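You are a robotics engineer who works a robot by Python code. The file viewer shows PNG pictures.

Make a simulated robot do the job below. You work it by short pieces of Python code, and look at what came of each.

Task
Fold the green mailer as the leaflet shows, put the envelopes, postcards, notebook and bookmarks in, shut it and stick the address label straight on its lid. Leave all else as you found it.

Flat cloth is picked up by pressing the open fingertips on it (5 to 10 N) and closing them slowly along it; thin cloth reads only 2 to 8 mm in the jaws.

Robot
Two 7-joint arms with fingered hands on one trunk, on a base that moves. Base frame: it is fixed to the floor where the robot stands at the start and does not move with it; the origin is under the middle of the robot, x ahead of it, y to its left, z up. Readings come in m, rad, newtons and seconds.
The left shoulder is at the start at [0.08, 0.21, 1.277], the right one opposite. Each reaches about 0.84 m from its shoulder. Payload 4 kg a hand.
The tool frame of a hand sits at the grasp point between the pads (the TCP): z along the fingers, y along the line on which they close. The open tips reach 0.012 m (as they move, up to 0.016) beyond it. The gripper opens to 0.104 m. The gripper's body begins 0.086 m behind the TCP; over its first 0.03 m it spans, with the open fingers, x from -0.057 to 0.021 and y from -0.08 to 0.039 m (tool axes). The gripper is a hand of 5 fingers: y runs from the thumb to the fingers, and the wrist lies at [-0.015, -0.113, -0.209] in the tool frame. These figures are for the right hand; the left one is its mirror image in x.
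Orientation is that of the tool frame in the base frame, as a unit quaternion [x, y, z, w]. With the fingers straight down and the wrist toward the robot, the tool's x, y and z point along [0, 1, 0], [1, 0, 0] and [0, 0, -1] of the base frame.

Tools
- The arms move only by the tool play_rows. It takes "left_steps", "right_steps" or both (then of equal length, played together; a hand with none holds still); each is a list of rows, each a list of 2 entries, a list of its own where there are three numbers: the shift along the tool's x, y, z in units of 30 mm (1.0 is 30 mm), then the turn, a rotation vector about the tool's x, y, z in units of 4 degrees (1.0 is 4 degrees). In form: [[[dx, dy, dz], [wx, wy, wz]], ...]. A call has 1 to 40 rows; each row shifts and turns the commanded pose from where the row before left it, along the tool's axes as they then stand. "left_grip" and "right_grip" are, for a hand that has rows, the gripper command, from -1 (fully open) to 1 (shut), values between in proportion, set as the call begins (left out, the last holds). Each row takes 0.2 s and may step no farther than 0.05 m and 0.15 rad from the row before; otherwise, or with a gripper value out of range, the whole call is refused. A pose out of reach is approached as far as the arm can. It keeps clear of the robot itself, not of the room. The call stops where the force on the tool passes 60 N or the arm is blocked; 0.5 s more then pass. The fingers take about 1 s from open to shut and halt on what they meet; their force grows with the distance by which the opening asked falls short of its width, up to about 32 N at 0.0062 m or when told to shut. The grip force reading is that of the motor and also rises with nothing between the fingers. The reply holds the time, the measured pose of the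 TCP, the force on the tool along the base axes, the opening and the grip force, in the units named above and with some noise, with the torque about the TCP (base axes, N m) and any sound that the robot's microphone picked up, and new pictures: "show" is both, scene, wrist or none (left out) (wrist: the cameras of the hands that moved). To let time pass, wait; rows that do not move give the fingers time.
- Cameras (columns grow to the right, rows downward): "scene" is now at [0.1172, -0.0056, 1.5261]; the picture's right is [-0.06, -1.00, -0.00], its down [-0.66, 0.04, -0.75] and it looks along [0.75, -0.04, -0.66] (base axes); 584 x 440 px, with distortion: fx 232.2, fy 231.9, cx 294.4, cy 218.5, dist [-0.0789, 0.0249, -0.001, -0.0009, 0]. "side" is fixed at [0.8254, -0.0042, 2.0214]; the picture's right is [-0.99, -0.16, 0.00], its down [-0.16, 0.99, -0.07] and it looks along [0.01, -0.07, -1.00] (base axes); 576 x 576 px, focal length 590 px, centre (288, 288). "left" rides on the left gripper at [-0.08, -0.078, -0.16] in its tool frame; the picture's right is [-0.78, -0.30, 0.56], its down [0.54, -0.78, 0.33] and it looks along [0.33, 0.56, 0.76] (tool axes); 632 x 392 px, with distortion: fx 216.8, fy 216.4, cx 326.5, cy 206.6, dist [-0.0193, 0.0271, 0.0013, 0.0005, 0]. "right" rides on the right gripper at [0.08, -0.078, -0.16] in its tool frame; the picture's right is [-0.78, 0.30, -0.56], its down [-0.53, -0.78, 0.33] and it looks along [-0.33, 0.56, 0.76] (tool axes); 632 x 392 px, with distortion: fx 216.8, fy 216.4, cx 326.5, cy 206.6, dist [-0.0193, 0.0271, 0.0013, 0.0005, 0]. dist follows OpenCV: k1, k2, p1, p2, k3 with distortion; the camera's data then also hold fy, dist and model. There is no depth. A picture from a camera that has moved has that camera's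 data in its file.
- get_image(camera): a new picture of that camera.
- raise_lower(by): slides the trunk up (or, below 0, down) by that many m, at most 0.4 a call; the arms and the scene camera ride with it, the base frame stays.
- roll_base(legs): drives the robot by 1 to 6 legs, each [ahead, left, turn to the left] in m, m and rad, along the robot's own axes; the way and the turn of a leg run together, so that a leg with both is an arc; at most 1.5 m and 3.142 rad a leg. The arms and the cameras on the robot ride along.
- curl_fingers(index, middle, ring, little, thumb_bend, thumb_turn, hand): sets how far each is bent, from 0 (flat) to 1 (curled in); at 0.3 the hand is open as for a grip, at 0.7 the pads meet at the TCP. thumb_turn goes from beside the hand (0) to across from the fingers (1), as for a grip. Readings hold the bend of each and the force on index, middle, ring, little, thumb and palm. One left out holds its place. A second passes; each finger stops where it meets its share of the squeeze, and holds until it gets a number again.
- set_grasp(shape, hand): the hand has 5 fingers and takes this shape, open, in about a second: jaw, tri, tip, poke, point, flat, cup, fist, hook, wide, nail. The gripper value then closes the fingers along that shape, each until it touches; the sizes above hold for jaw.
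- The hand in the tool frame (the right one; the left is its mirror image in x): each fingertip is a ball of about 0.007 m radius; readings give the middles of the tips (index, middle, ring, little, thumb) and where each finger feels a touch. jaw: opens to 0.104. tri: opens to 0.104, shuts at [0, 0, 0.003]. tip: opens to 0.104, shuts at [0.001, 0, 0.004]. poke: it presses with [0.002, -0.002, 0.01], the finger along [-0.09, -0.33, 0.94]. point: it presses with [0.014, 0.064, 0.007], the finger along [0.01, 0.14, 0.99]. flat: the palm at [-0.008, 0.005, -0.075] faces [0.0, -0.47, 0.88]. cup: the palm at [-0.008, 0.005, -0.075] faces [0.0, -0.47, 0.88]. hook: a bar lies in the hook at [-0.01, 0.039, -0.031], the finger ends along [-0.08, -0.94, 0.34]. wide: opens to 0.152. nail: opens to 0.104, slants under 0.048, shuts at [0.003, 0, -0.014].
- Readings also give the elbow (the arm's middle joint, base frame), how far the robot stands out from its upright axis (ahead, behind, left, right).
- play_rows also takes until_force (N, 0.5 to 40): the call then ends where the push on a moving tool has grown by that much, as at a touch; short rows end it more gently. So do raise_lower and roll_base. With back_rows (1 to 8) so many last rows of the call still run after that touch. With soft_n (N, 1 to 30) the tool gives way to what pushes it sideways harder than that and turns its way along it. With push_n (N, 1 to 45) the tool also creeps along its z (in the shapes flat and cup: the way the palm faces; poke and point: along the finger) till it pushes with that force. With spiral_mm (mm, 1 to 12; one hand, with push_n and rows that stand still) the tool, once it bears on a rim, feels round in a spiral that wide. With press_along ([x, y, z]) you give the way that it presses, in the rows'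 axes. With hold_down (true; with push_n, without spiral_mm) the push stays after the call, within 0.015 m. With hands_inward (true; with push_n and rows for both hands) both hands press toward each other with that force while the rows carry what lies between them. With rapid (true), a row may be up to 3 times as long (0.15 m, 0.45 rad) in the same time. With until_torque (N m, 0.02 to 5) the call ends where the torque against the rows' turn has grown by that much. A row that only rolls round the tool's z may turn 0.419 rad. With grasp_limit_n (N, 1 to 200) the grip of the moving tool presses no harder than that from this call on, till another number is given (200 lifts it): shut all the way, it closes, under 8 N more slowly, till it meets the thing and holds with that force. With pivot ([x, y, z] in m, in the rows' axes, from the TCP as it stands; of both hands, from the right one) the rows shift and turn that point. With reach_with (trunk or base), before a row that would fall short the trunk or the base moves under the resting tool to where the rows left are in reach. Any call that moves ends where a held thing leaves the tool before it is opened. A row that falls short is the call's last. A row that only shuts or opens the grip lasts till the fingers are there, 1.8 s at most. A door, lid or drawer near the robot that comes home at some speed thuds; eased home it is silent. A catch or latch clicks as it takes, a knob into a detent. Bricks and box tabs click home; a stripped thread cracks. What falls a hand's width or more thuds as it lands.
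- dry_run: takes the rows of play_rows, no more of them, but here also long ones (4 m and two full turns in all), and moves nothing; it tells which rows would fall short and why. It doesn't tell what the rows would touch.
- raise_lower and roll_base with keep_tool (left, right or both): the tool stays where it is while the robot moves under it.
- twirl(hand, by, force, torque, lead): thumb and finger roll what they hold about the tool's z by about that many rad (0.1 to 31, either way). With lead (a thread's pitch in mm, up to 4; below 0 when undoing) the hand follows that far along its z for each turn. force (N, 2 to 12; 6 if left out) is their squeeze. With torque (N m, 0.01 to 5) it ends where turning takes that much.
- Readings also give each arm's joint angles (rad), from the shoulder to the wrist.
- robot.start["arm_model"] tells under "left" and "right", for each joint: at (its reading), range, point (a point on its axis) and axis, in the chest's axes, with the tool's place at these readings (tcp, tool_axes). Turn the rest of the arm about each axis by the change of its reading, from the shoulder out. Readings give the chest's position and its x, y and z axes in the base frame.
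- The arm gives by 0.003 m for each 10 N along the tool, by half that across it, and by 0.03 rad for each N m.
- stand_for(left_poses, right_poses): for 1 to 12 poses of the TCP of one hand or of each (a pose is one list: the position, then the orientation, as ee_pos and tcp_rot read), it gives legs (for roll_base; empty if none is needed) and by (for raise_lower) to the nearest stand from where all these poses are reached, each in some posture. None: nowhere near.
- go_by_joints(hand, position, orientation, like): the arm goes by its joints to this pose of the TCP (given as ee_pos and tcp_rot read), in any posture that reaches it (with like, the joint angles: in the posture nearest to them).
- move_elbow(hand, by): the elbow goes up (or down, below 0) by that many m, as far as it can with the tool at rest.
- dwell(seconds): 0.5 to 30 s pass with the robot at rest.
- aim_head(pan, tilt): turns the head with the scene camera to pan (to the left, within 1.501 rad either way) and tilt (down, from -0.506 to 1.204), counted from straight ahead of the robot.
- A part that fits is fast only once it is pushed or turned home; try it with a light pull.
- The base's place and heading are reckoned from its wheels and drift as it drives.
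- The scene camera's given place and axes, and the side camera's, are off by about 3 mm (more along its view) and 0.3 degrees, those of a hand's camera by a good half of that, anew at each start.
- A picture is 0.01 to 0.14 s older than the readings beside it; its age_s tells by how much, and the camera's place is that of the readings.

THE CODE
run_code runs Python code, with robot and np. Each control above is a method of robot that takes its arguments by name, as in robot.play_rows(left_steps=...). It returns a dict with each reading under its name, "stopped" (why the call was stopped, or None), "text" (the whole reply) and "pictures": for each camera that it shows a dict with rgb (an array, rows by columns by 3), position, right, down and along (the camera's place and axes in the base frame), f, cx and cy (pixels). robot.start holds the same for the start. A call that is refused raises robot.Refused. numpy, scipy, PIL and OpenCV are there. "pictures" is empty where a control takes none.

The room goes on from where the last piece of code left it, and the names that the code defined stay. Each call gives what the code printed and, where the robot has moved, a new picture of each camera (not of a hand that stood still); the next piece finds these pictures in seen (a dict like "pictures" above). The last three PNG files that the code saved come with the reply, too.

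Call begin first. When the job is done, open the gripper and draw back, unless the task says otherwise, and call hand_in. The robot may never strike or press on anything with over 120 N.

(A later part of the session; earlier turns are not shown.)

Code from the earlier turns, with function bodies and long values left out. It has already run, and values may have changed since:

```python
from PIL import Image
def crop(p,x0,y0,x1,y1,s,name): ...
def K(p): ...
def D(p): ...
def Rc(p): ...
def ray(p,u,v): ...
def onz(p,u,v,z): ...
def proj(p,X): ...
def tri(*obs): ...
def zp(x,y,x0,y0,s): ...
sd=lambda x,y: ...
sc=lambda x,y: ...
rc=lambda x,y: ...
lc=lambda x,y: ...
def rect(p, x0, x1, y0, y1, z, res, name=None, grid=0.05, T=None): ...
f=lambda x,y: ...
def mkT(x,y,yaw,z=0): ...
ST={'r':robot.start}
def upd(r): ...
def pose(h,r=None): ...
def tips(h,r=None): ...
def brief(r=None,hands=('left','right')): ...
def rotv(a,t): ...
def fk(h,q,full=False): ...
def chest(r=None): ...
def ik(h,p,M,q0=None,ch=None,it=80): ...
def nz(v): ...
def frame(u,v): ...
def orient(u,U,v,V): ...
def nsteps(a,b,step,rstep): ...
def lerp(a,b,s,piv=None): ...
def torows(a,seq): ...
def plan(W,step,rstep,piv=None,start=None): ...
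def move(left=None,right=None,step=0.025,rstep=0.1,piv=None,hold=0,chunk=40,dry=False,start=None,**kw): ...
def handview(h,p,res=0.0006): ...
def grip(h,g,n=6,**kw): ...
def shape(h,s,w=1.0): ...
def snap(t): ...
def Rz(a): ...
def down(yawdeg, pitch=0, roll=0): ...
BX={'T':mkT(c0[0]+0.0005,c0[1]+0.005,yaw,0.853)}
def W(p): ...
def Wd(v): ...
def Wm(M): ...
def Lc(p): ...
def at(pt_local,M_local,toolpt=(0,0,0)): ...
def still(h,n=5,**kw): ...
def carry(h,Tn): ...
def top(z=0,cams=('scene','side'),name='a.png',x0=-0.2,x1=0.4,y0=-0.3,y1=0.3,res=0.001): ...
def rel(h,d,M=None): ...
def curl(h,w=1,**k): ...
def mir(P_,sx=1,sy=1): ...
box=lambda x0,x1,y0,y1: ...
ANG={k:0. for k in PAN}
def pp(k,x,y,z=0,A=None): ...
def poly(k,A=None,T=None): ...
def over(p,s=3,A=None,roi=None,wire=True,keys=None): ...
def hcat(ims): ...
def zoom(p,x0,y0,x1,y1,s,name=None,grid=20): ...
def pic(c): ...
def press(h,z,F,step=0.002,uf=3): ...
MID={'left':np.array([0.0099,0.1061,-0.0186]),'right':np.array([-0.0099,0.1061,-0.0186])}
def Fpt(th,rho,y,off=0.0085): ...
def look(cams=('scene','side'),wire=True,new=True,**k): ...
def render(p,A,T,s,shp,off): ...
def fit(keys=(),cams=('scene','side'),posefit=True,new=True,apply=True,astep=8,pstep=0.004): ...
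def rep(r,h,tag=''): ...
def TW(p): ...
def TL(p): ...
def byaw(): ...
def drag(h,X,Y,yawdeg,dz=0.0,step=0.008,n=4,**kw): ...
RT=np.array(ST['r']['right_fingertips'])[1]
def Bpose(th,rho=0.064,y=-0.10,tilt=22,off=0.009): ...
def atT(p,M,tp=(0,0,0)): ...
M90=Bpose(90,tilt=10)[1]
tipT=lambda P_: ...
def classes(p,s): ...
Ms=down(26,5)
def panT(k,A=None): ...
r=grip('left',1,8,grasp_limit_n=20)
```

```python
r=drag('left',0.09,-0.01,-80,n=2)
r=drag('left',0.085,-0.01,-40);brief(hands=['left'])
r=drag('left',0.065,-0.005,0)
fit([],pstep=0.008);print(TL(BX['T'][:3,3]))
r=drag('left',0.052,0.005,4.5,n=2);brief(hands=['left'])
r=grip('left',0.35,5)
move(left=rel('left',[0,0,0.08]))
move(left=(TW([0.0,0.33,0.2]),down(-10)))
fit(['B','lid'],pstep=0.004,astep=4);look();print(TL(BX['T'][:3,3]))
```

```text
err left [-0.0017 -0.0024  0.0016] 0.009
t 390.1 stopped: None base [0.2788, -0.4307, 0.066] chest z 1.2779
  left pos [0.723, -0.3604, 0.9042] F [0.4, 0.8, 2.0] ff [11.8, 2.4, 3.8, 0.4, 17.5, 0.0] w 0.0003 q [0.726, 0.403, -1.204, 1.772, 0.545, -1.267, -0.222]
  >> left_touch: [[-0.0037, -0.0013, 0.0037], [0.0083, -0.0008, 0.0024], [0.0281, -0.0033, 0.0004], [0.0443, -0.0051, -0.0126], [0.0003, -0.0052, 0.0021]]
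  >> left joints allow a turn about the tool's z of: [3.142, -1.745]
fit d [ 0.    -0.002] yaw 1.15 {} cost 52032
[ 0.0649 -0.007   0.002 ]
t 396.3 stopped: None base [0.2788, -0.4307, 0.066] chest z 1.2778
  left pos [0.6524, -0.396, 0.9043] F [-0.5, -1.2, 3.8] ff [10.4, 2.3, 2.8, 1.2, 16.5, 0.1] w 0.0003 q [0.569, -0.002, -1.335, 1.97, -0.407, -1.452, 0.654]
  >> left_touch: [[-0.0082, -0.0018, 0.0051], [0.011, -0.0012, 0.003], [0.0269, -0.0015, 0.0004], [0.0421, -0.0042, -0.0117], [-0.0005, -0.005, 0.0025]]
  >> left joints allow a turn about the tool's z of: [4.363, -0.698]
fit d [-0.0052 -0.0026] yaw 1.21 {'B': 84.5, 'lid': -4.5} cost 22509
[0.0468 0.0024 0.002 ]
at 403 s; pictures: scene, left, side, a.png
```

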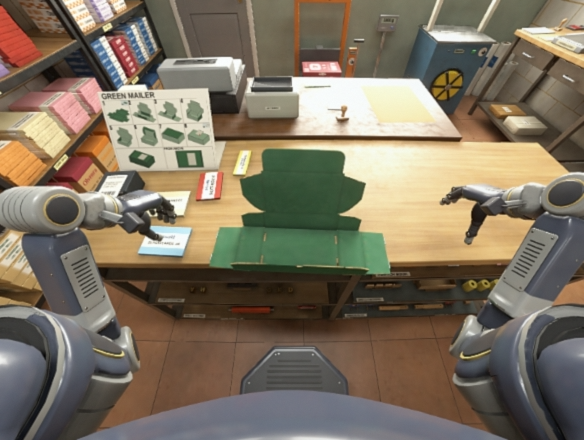

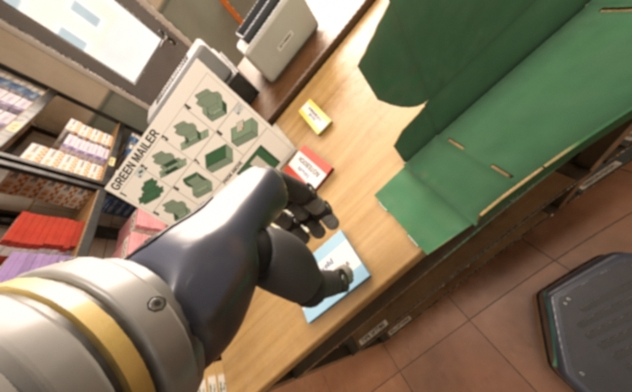

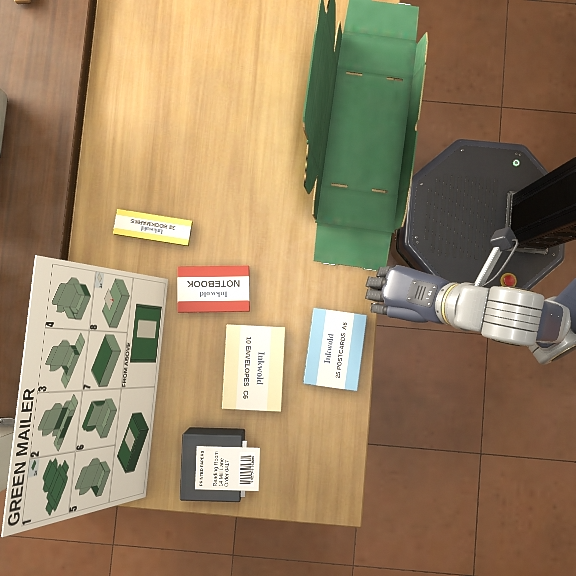

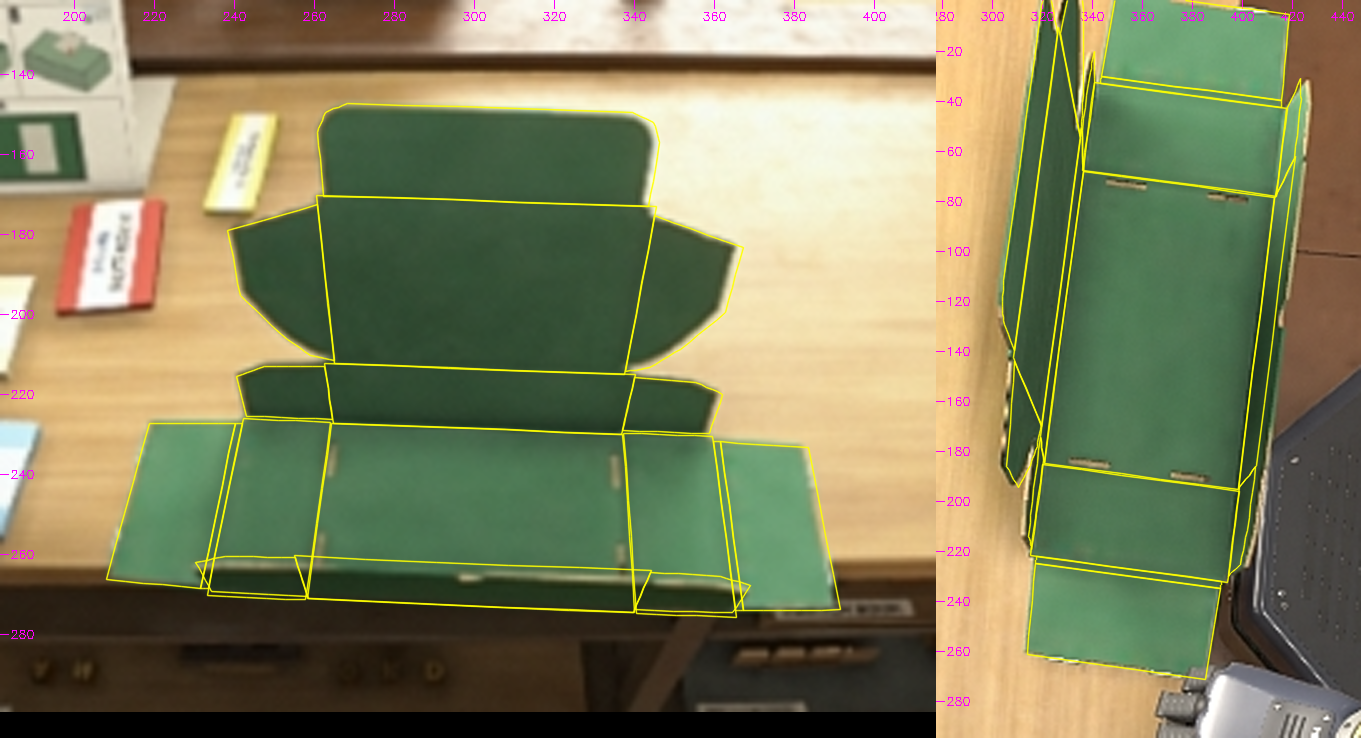

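```python
a=pic('side');al=pic('left');upd(robot.dwell(seconds=25));b=pic('side');bl=pic('left')
ANG['F']=84
Image.fromarray(hcat([over(a,4,roi=(280,0,440,280)),over(b,4,roi=(280,0,440,280),wire=False)])).save('a.png')
d=np.abs(a['rgb'].astype(int)-b['rgb'].astype(int)).max(2).clip(0,60)*4
Image.fromarray(hcat([zoom(np.dstack([d]*3).astype(np.uint8),280,0,440,280,2.5),over(bl,1.8,roi=(300,0,632,392))])).save('b.png')
```

```text
at 428 s; pictures: scene, side, a.png, b.png
```

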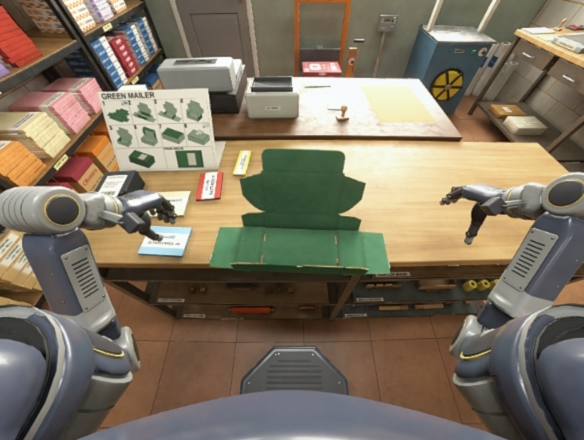

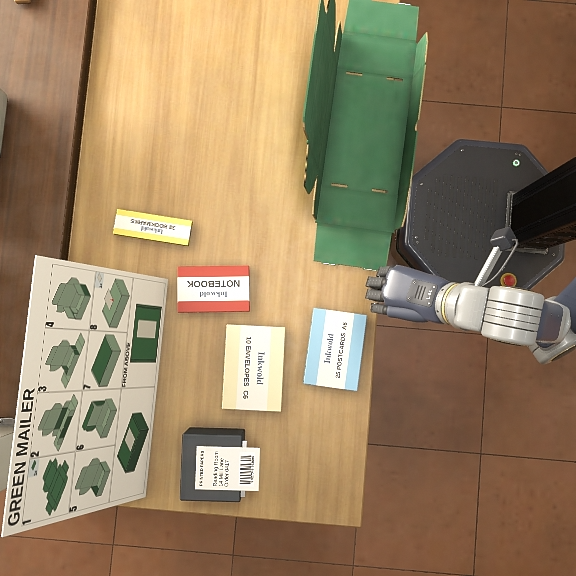

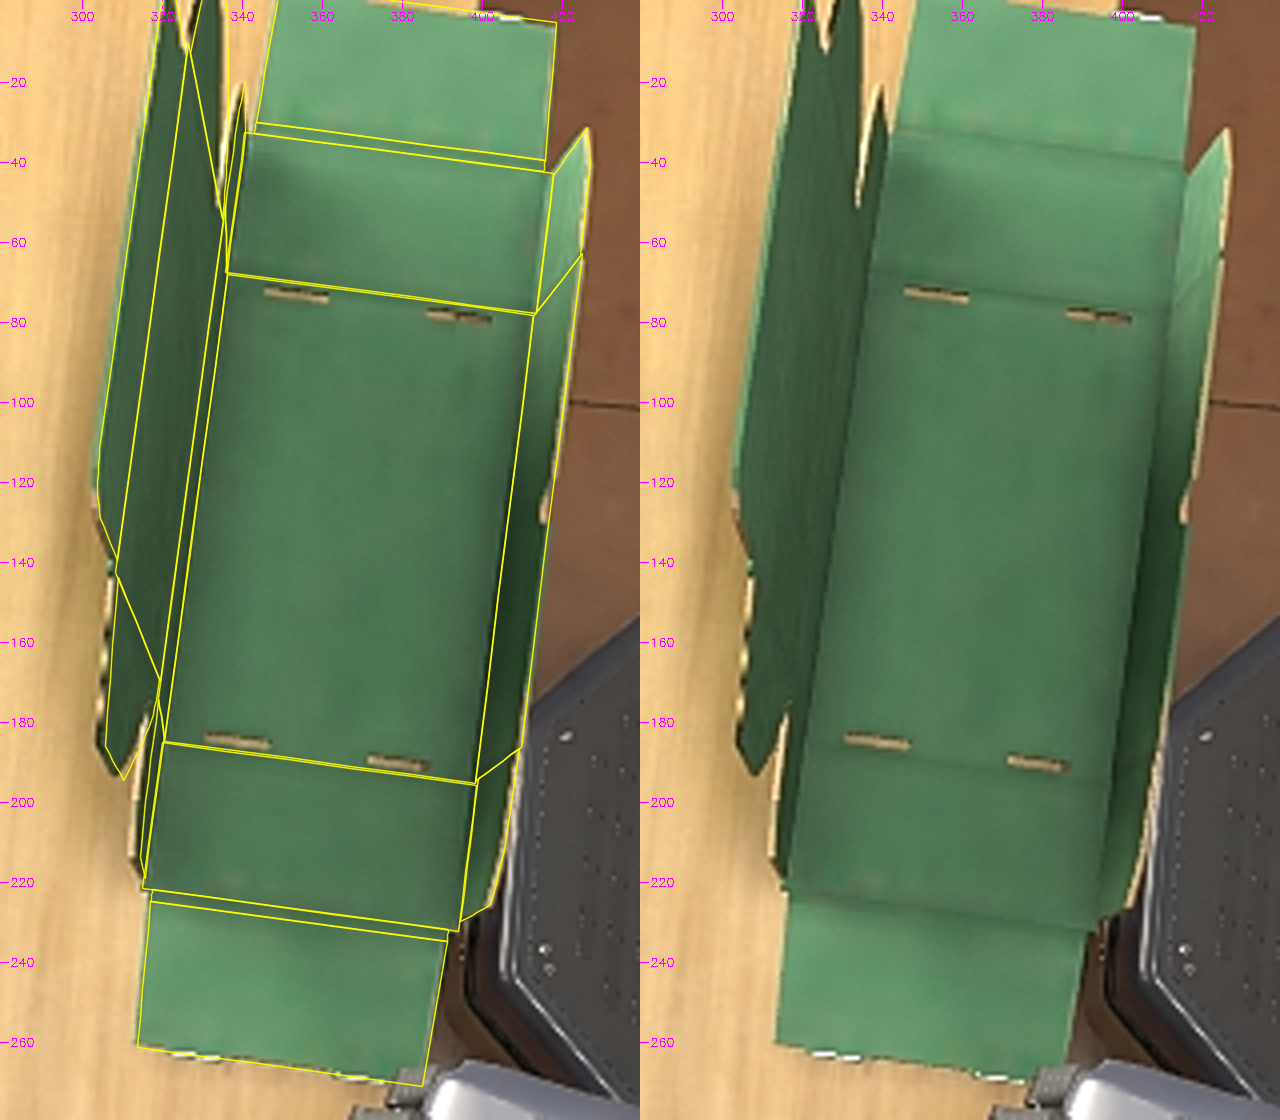

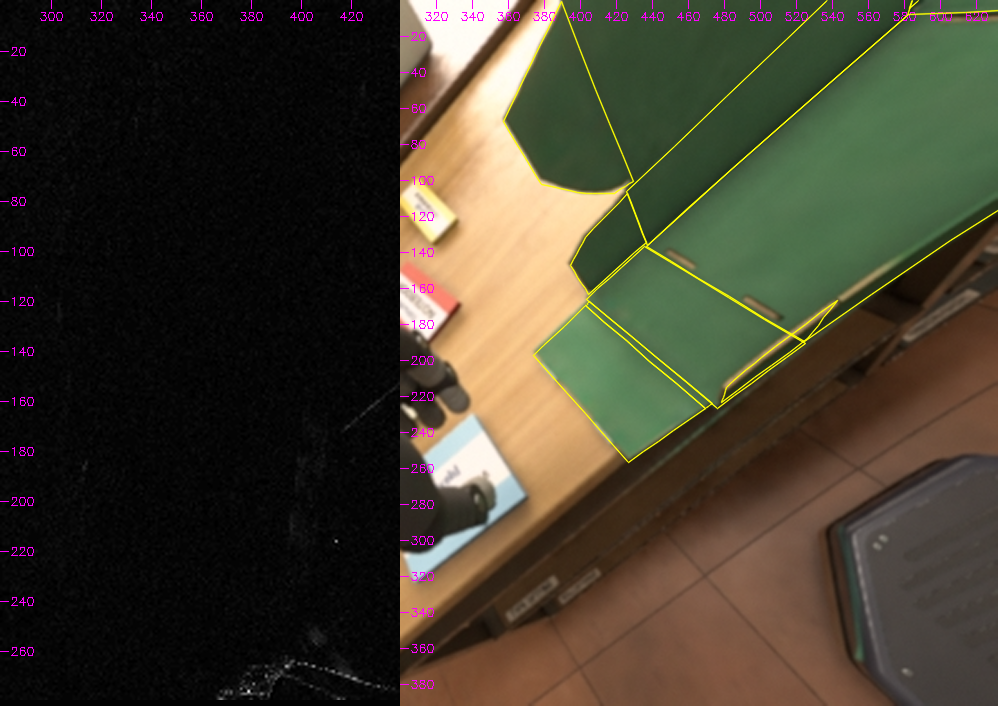

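```python
ANG.update(F=84,B=83,lid=-3)
def hold(h,x,y,head,F=14,g=0.4,via=True):
    grip(h,g,3)
    w=[at([x,y,0.025],down(head))]
    if via: w=[at([x-0.01,y,0.13],down(head))]+w
    move(**{h:w});r=press(h,0.005,F);print('hold',h,r[h+'_finger forces'],Lc(tips(h))[[0,1,4]].ravel());return r
def index_out(h):
    shape(h,'point',0.5);r=curl(h,w=0.5,index=0.0);print(r[h+'_fingertips']);return np.array(r[h+'_fingertips'][0])
hold('right',-0.008,-0.03,55)
IL=index_out('left')
def earpose(k,eps,tp,head,rho=0.05,hgt=0.035,off=0.009,pitch=0):
    sx=-1 if k[1]=='F' else 1;sy=1 if k[2]=='L' else -1
    return at(pp(k,sx*(0.078+hgt),sy*(0.12+rho),-off,{k:eps}),down(head,pitch),tp)
w=[at([-0.11,0.18,0.12],down(-60),IL),earpose('eFL',0,IL,-60,off=0.022)]
move(left=w);print(Lc(tips('left')))
for e in (30,60,90,120):
    r=move(left=[earpose('eFL',t,IL,-60) for t in (e-30,e-15,e)],step=0.006,until_force=8,hold=3);rep(r,'left',e)
ANG['eFL']=118;look(('scene','side','right'))
```

```text
STOP stopped in row 8 (right hand): the force on the tool changed by as much as was asked; the commanded pose now lies on the row's line, as far along as the tool got
  err right [ 0.0004 -0.0007  0.0084] 0.01
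hold right [9.5, 0.0, 0.0, 0.0, 4.9, 0.0] [-0.0005 -0.0069  0.009   0.0125 -0.0171  0.0098 -0.0219 -0.0478  0.0102]
[[-0.0115, 0.0963, -0.0257], [0.0096, -0.0063, -0.0565], [0.0252, -0.0101, -0.0613], [0.0375, -0.0102, -0.0667], [-0.0187, 0.0304, -0.0266]]
[[-0.1015  0.1702  0.0346]
 [-0.1348  0.2697  0.065 ]
 [-0.1232  0.2808  0.0698]
 [-0.1127  0.2871  0.0752]
 [-0.1408  0.2236  0.0352]]
  err left [-0.0034 -0.0009 -0.0003] 0.01
30 ff [0.8, 0.0, 0.0, 0.0, 0.0, 0.0] F [-0.9, 0.28, -0.11] other [0.01, 0.83, 14.69] []
60 ff [0.7, 0.1, 0.1, 0.0, 0.0, 0.0] F [-0.71, 1.14, 0.01] other [0.63, 0.48, 12.68] []
90 ff [0.7, 0.0, 0.0, 0.1, 0.0, 0.0] F [0.32, 1.01, 0.23] other [1.75, 2.32, 14.8] []
120 ff [0.6, 0.0, 0.0, 0.0, 0.0, 0.0] F [0.58, 0.76, 0.24] other [-0.48, -1.09, 14.28] []
at 458 s; pictures: scene, right, left, side, a.png, b.png
```

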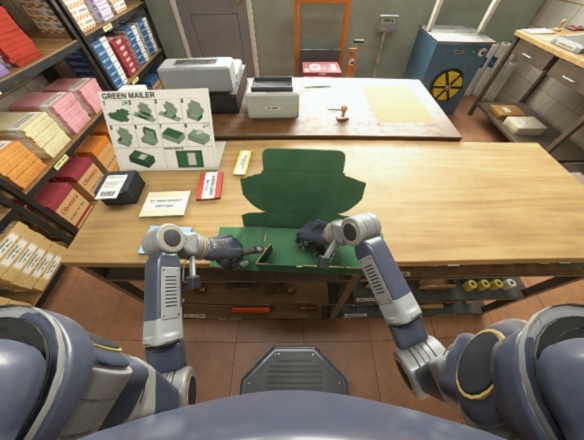

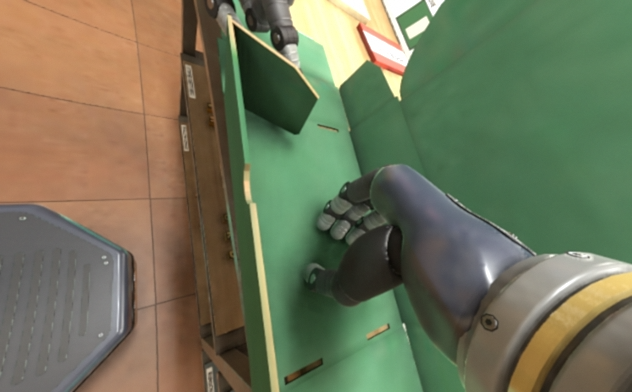

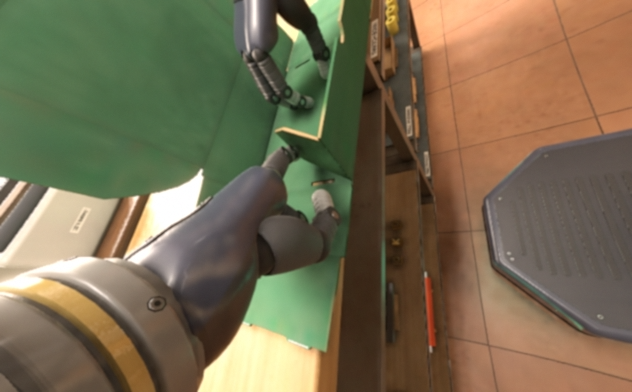

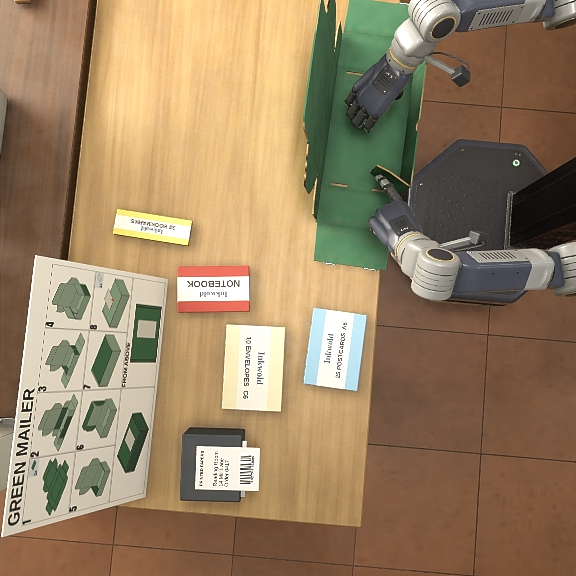

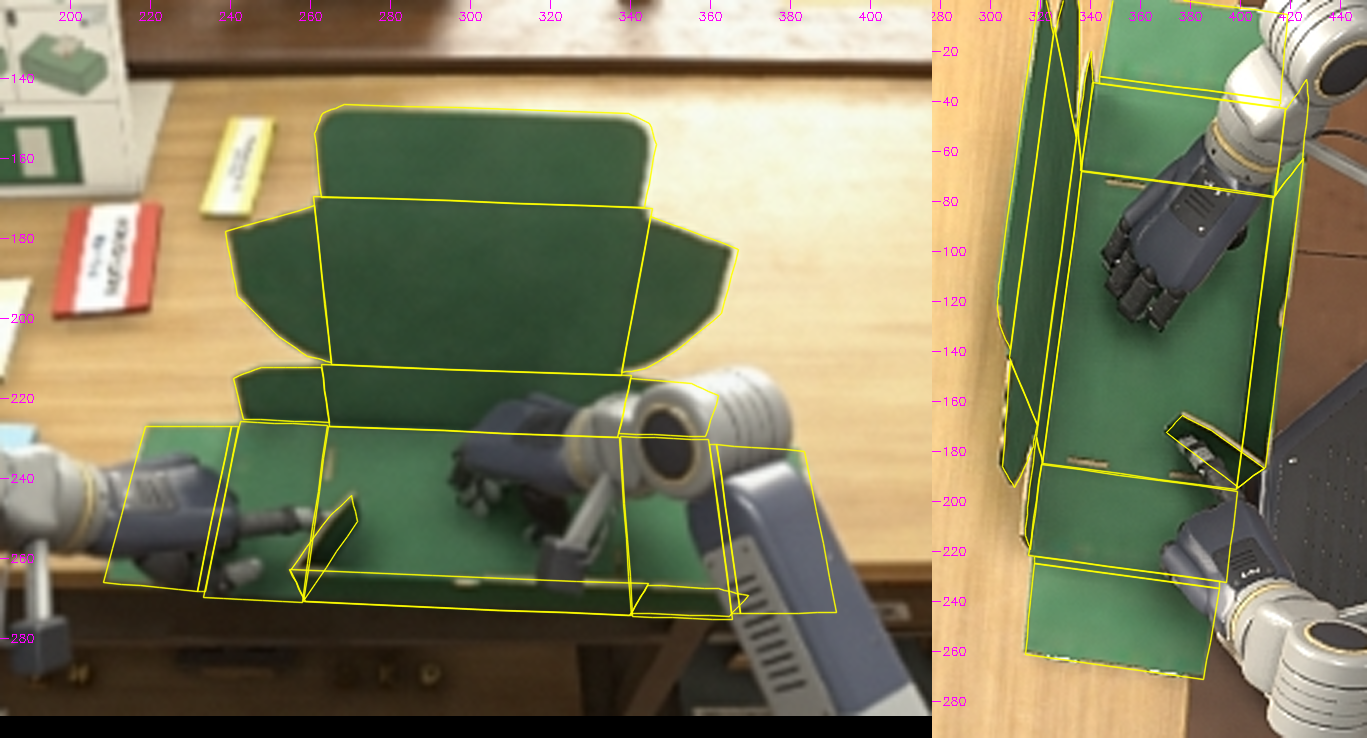

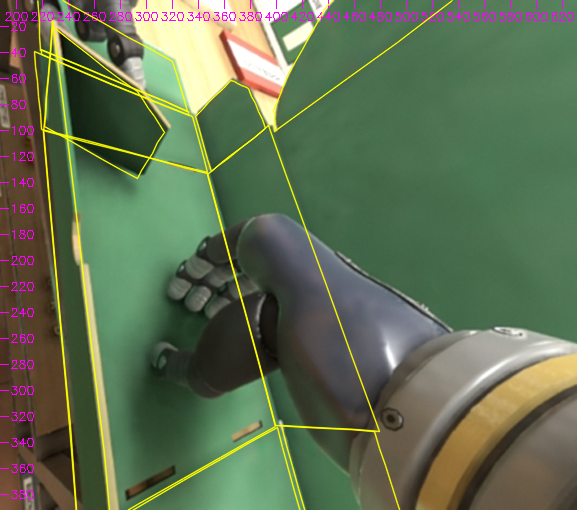

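```python
move(left=[earpose('eFL',t,IL,-60) for t in (100,80,60)]+[at([-0.02,0.2,0.045],down(-65),IL)],step=0.01)
ANG['eFL']=85
w=[at([0.03,0.22,0.04],down(-80),IL),at([0.102,0.22,0.038],down(-92),IL),earpose('eBL',0,IL,-92,rho=0.054,off=0.02)]
for t in w: print(ik('left',*t)[:2])
move(left=w,step=0.015);print(Lc(tips('left'))[0])
hd=lambda e: -92+27*e/120
for e in (30,60,90,120):
    r=move(left=[earpose('eBL',t,IL,hd(t),rho=0.052) for t in (e-30,e-15,e)],step=0.006,until_force=8,hold=3,piv={'left':IL});rep(r,'left',e)
ANG['eBL']=118;look(('scene','side','right'))
```

```text
(array([ 0.9056,  0.7706, -0.8951,  1.0832,  1.2205, -1.6191, -1.552 ]), np.float64(0.00026419935625478973))
(array([ 0.4426,  1.1549, -0.8375,  0.2351,  1.3793, -1.5671, -1.9927]), np.float64(0.00024062186389035023))
(array([ 0.4409,  1.0721, -0.8542,  0.4221,  1.3723, -1.5291, -1.8494]), np.float64(9.820049669081817e-05))
[0.1019 0.1763 0.0307]
30 ff [0.6, 0.0, 0.0, 0.1, 0.0, 0.0] F [1.05, 0.49, 0.11] other [-0.01, 0.63, 13.64] []
60 ff [0.5, 0.0, 0.0, 0.0, 0.0, 0.1] F [0.31, 0.64, 0.05] other [-0.72, -0.48, 13.42] []
  err left [0.0023 0.0023 0.0013] 0.005
90 ff [0.6, 0.0, 0.1, 0.0, 0.1, 0.0] F [0.11, 0.85, 0.07] other [-0.13, -0.75, 13.26] []
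  err left [-0.0012 -0.0026  0.0012] 0.005
120 ff [0.7, 0.0, 0.1, 0.0, 0.1, 0.1] F [-0.08, 1.15, -0.07] other [-0.2, -0.73, 13.8] []
at 476 s; pictures: scene, left, side, a.png, b.png
```

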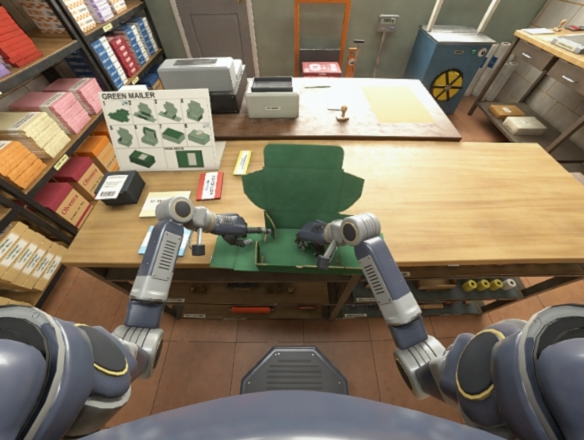

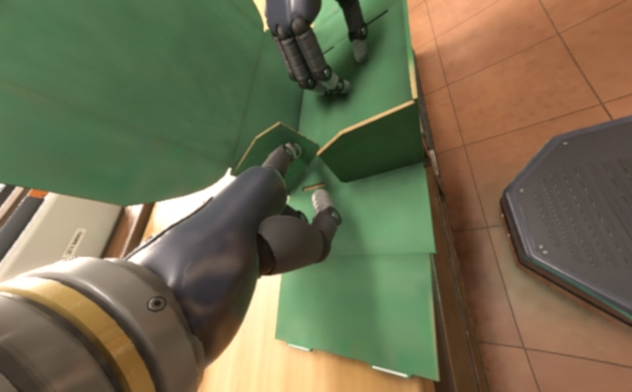

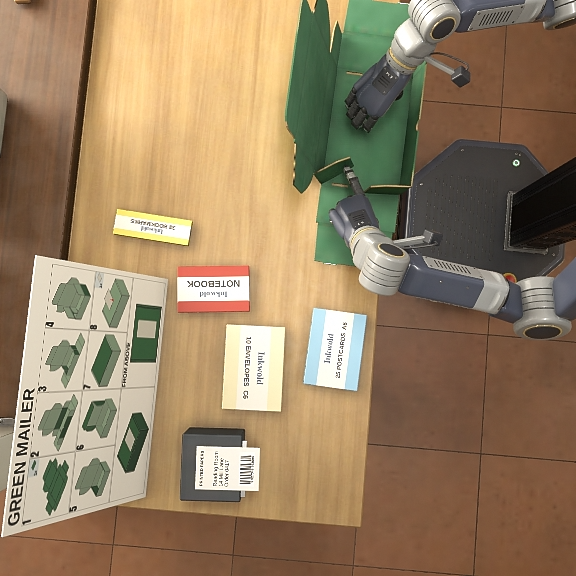

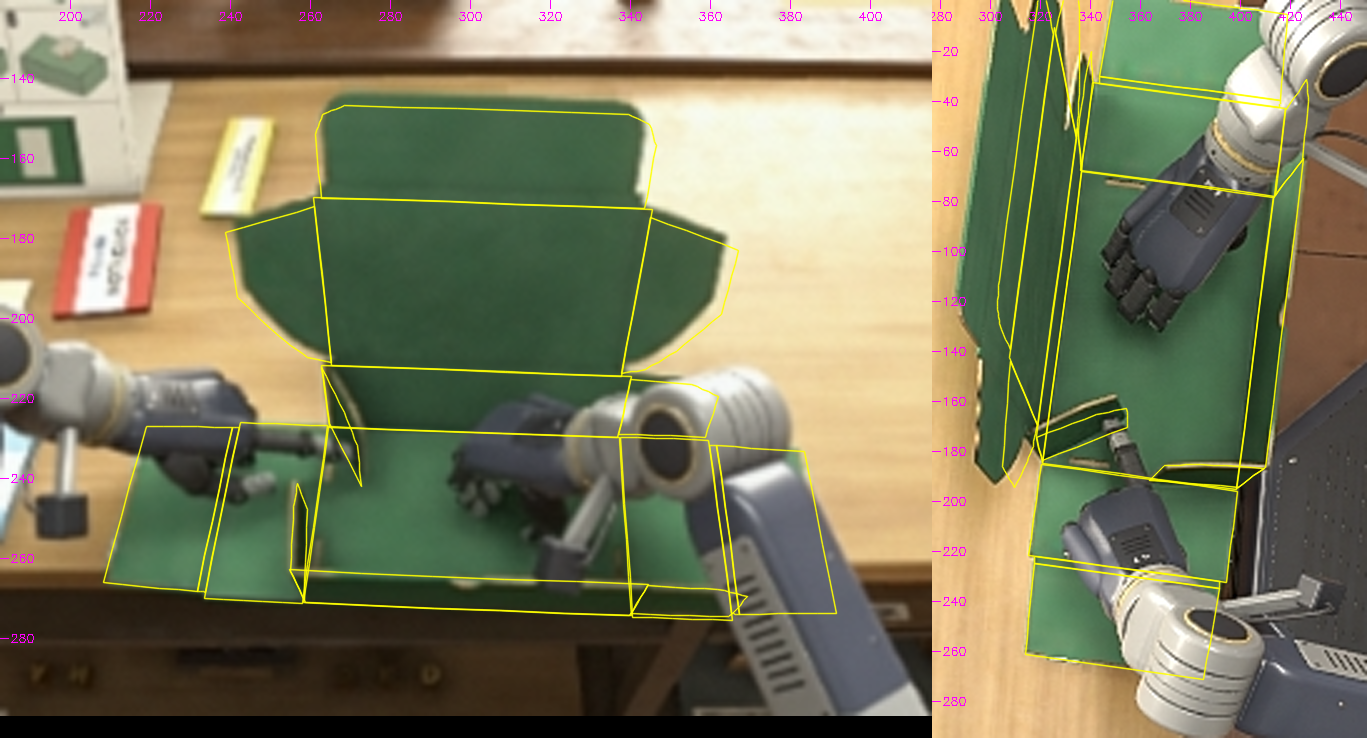

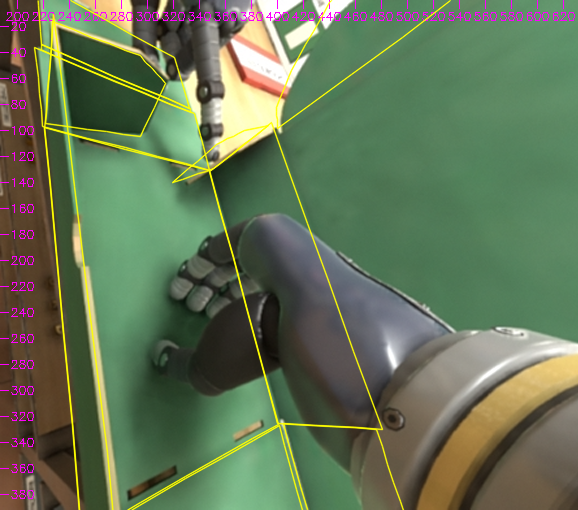

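```python
move(left=[earpose('eBL',t,IL,-68,rho=0.052) for t in (100,80,60)]+[at([0.02,0.21,0.06],down(-68),IL),at([0.0,0.24,0.16],down(-55),IL)],step=0.01)
ANG['eBL']=86
look(('right',));Image.open('b.png').save('c.png')
move(right=rel('right',[0,0,0.11]));move(right=at([-0.08,-0.27,0.15],down(55)))
shape('left','jaw',0.5);IR=index_out('right')
fit(['B','lid'],astep=4);look()
```

```text
err right [ 0.0008 -0.0039 -0.0084] 0.003
  err right [-0.0004  0.0028  0.0019] 0.002
[[0.0118, 0.0952, -0.0233], [-0.0096, -0.0071, -0.0567], [-0.0242, -0.0106, -0.0627], [-0.0369, -0.0094, -0.0671], [0.0168, 0.0312, -0.0273]]
fit d [0. 0.] yaw 1.49 {'B': 79.0, 'lid': -5.0} cost 19967
at 495 s; pictures: scene, right, left, side, b.png, c.png, a.png
```

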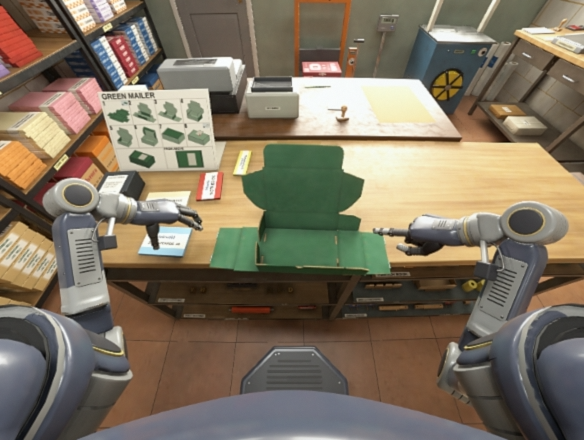

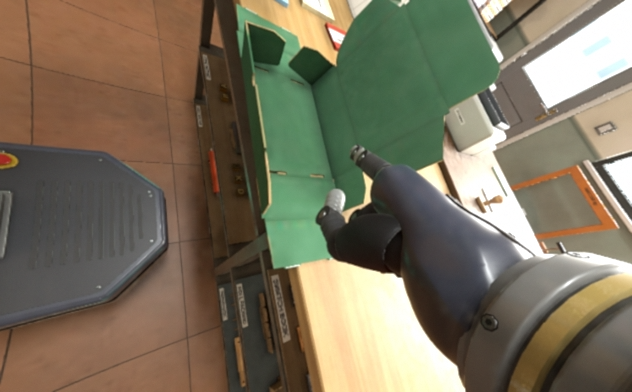

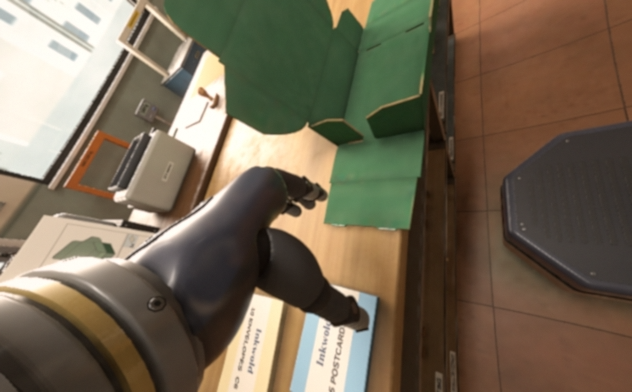

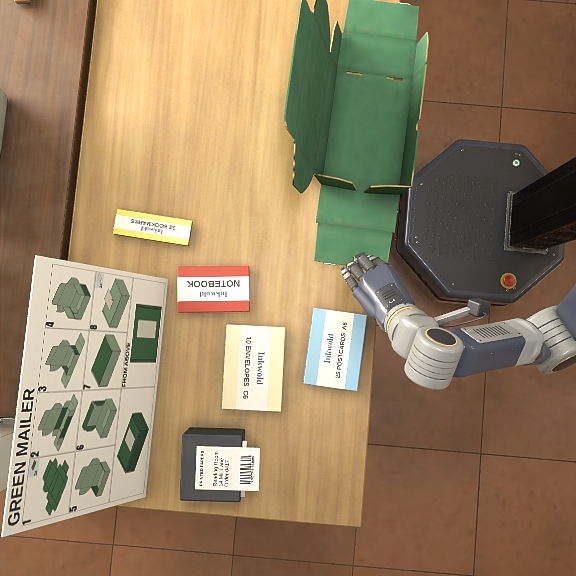

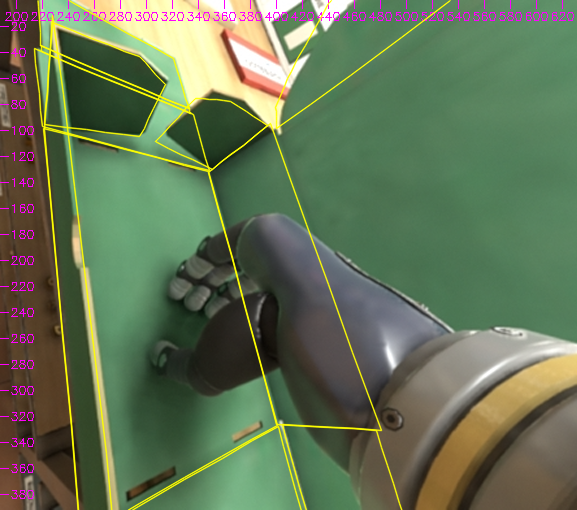

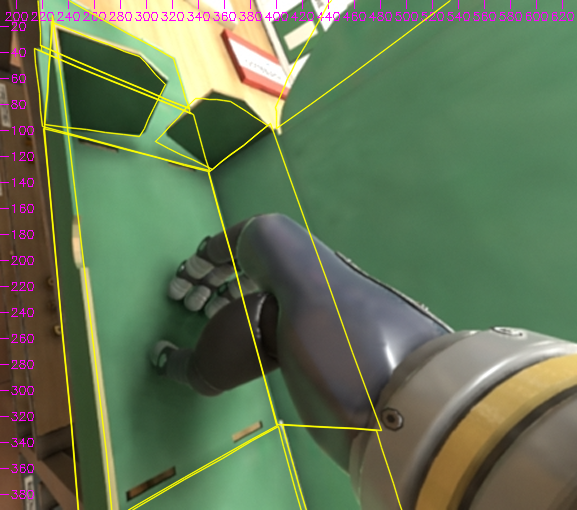

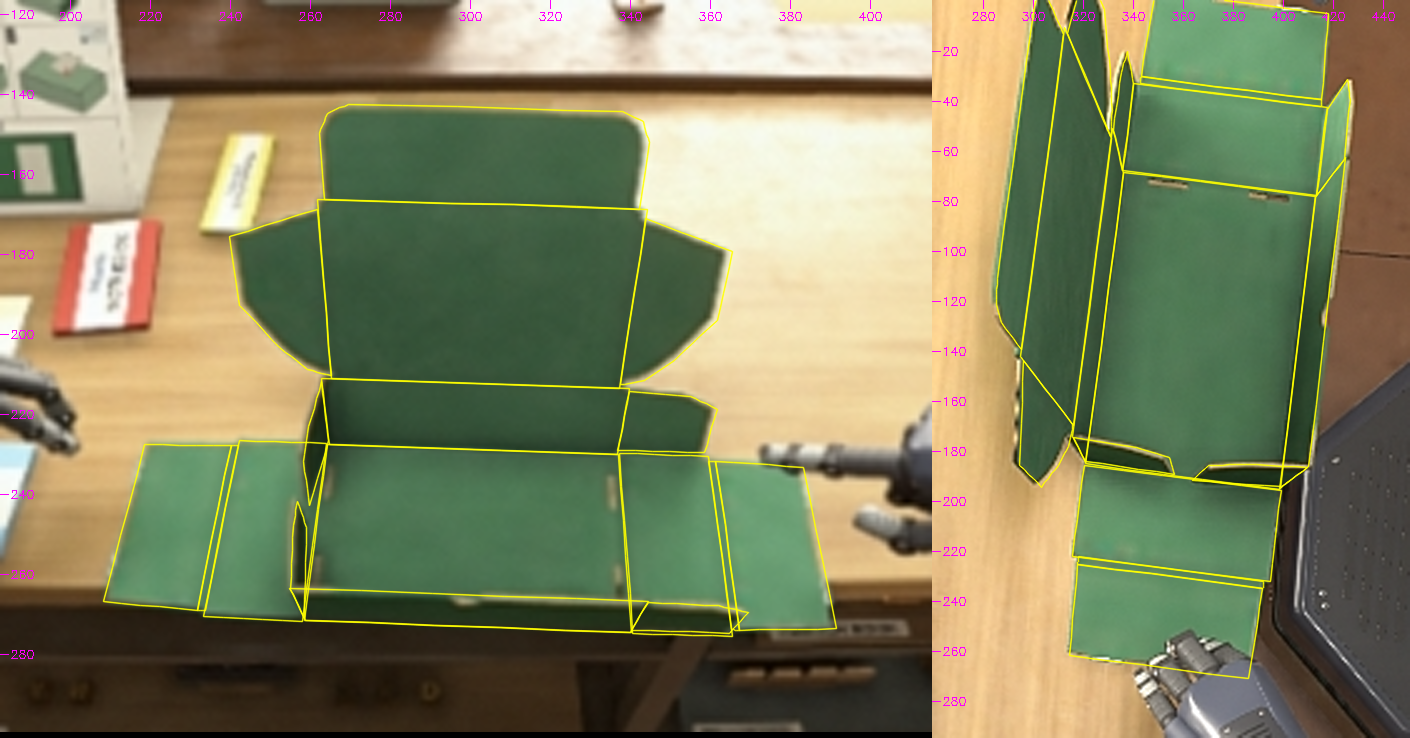

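```python
hold('left',-0.008,0.02,-55)
w=[at([-0.11,-0.18,0.12],down(60),IR),earpose('eFR',0,IR,60,off=0.022)]
move(right=w);print(Lc(tips('right'))[0])
for e in (60,120):
    r=move(right=[earpose('eFR',t,IR,60) for t in np.arange(e-60,e+1,15)],step=0.006,until_force=8,hold=3);rep(r,'right',e)
ANG['eFR']=118;look(('left',));Image.open('b.png').save('c.png')
move(right=[earpose('eFR',t,IR,60) for t in (100,80,60)]+[at([-0.02,-0.2,0.045],down(65),IR)],step=0.01)
ANG['eFR']=86
w=[at([0.03,-0.22,0.04],down(80),IR),at([0.104,-0.22,0.038],down(90),IR),earpose('eBR',0,IR,90,rho=0.054,off=0.02)]
for t in w: print(ik('right',*t)[:2])
move(right=w,step=0.015);print(Lc(tips('right'))[0])
hd=lambda e: 90-25*e/120
for e in (60,120):
    r=move(right=[earpose('eBR',t,IR,hd(t),rho=0.052) for t in np.arange(e-60,e+1,15)],step=0.006,until_force=8,hold=3,piv={'right':IR});rep(r,'right',e)
move(right=[earpose('eBR',t,IR,68,rho=0.052) for t in (100,80,60)]+[at([0.02,-0.21,0.06],down(68),IR),at([0.0,-0.26,0.14],down(55),IR)],step=0.01)
ANG['eBR']=86;look(('scene','side','left','right'))
```

```text
STOP stopped in row 9 (left hand): the force on the tool changed by as much as was asked; the commanded pose now lies on the row's line, as far along as the tool got
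  err left [-0.0012 -0.0016  0.0091] 0.0
hold left [2.4, 0.1, 0.0, 0.0, 10.7, 0.0] [ 0.0008 -0.0021  0.0101  0.0145  0.0089  0.0116 -0.0204  0.0393  0.0111]
  err right [ 0.     -0.0002 -0.003 ] 0.003
[-0.1024 -0.1683  0.0315]
60 ff [0.9, 0.0, 0.0, 0.0, 0.0, 0.0] F [-0.26, -0.59, 0.01] other [-1.6, 0.41, 13.85] []
120 ff [0.6, 0.1, 0.1, 0.0, 0.1, 0.0] F [0.45, -0.73, 0.02] other [-1.87, 1.57, 14.3] []
(array([ 1.1633,  1.2888, -1.8921,  1.1389,  2.1448, -1.0962, -1.619 ]), np.float64(0.00023222415955628746))
(array([ 0.7036,  1.2574, -1.7485,  0.4542,  2.2319, -1.3938, -1.9313]), np.float64(8.445517957465994e-05))
(array([ 0.6981,  1.242 , -1.7558,  0.5921,  2.2081, -1.2922, -1.8225]), np.float64(7.509008436574322e-05))
[ 0.1034 -0.1715  0.0332]
60 ff [1.0, 0.1, 0.0, 0.1, 0.0, 0.0] F [0.74, -1.14, -0.29] other [-1.52, 0.59, 13.29] []
120 ff [0.6, 0.0, 0.0, 0.0, 0.0, 0.0] F [-0.08, -0.44, 0.42] other [-1.18, 1.02, 14.7] []
at 542 s; pictures: scene, right, left, side, c.png, a.png, b.png
```

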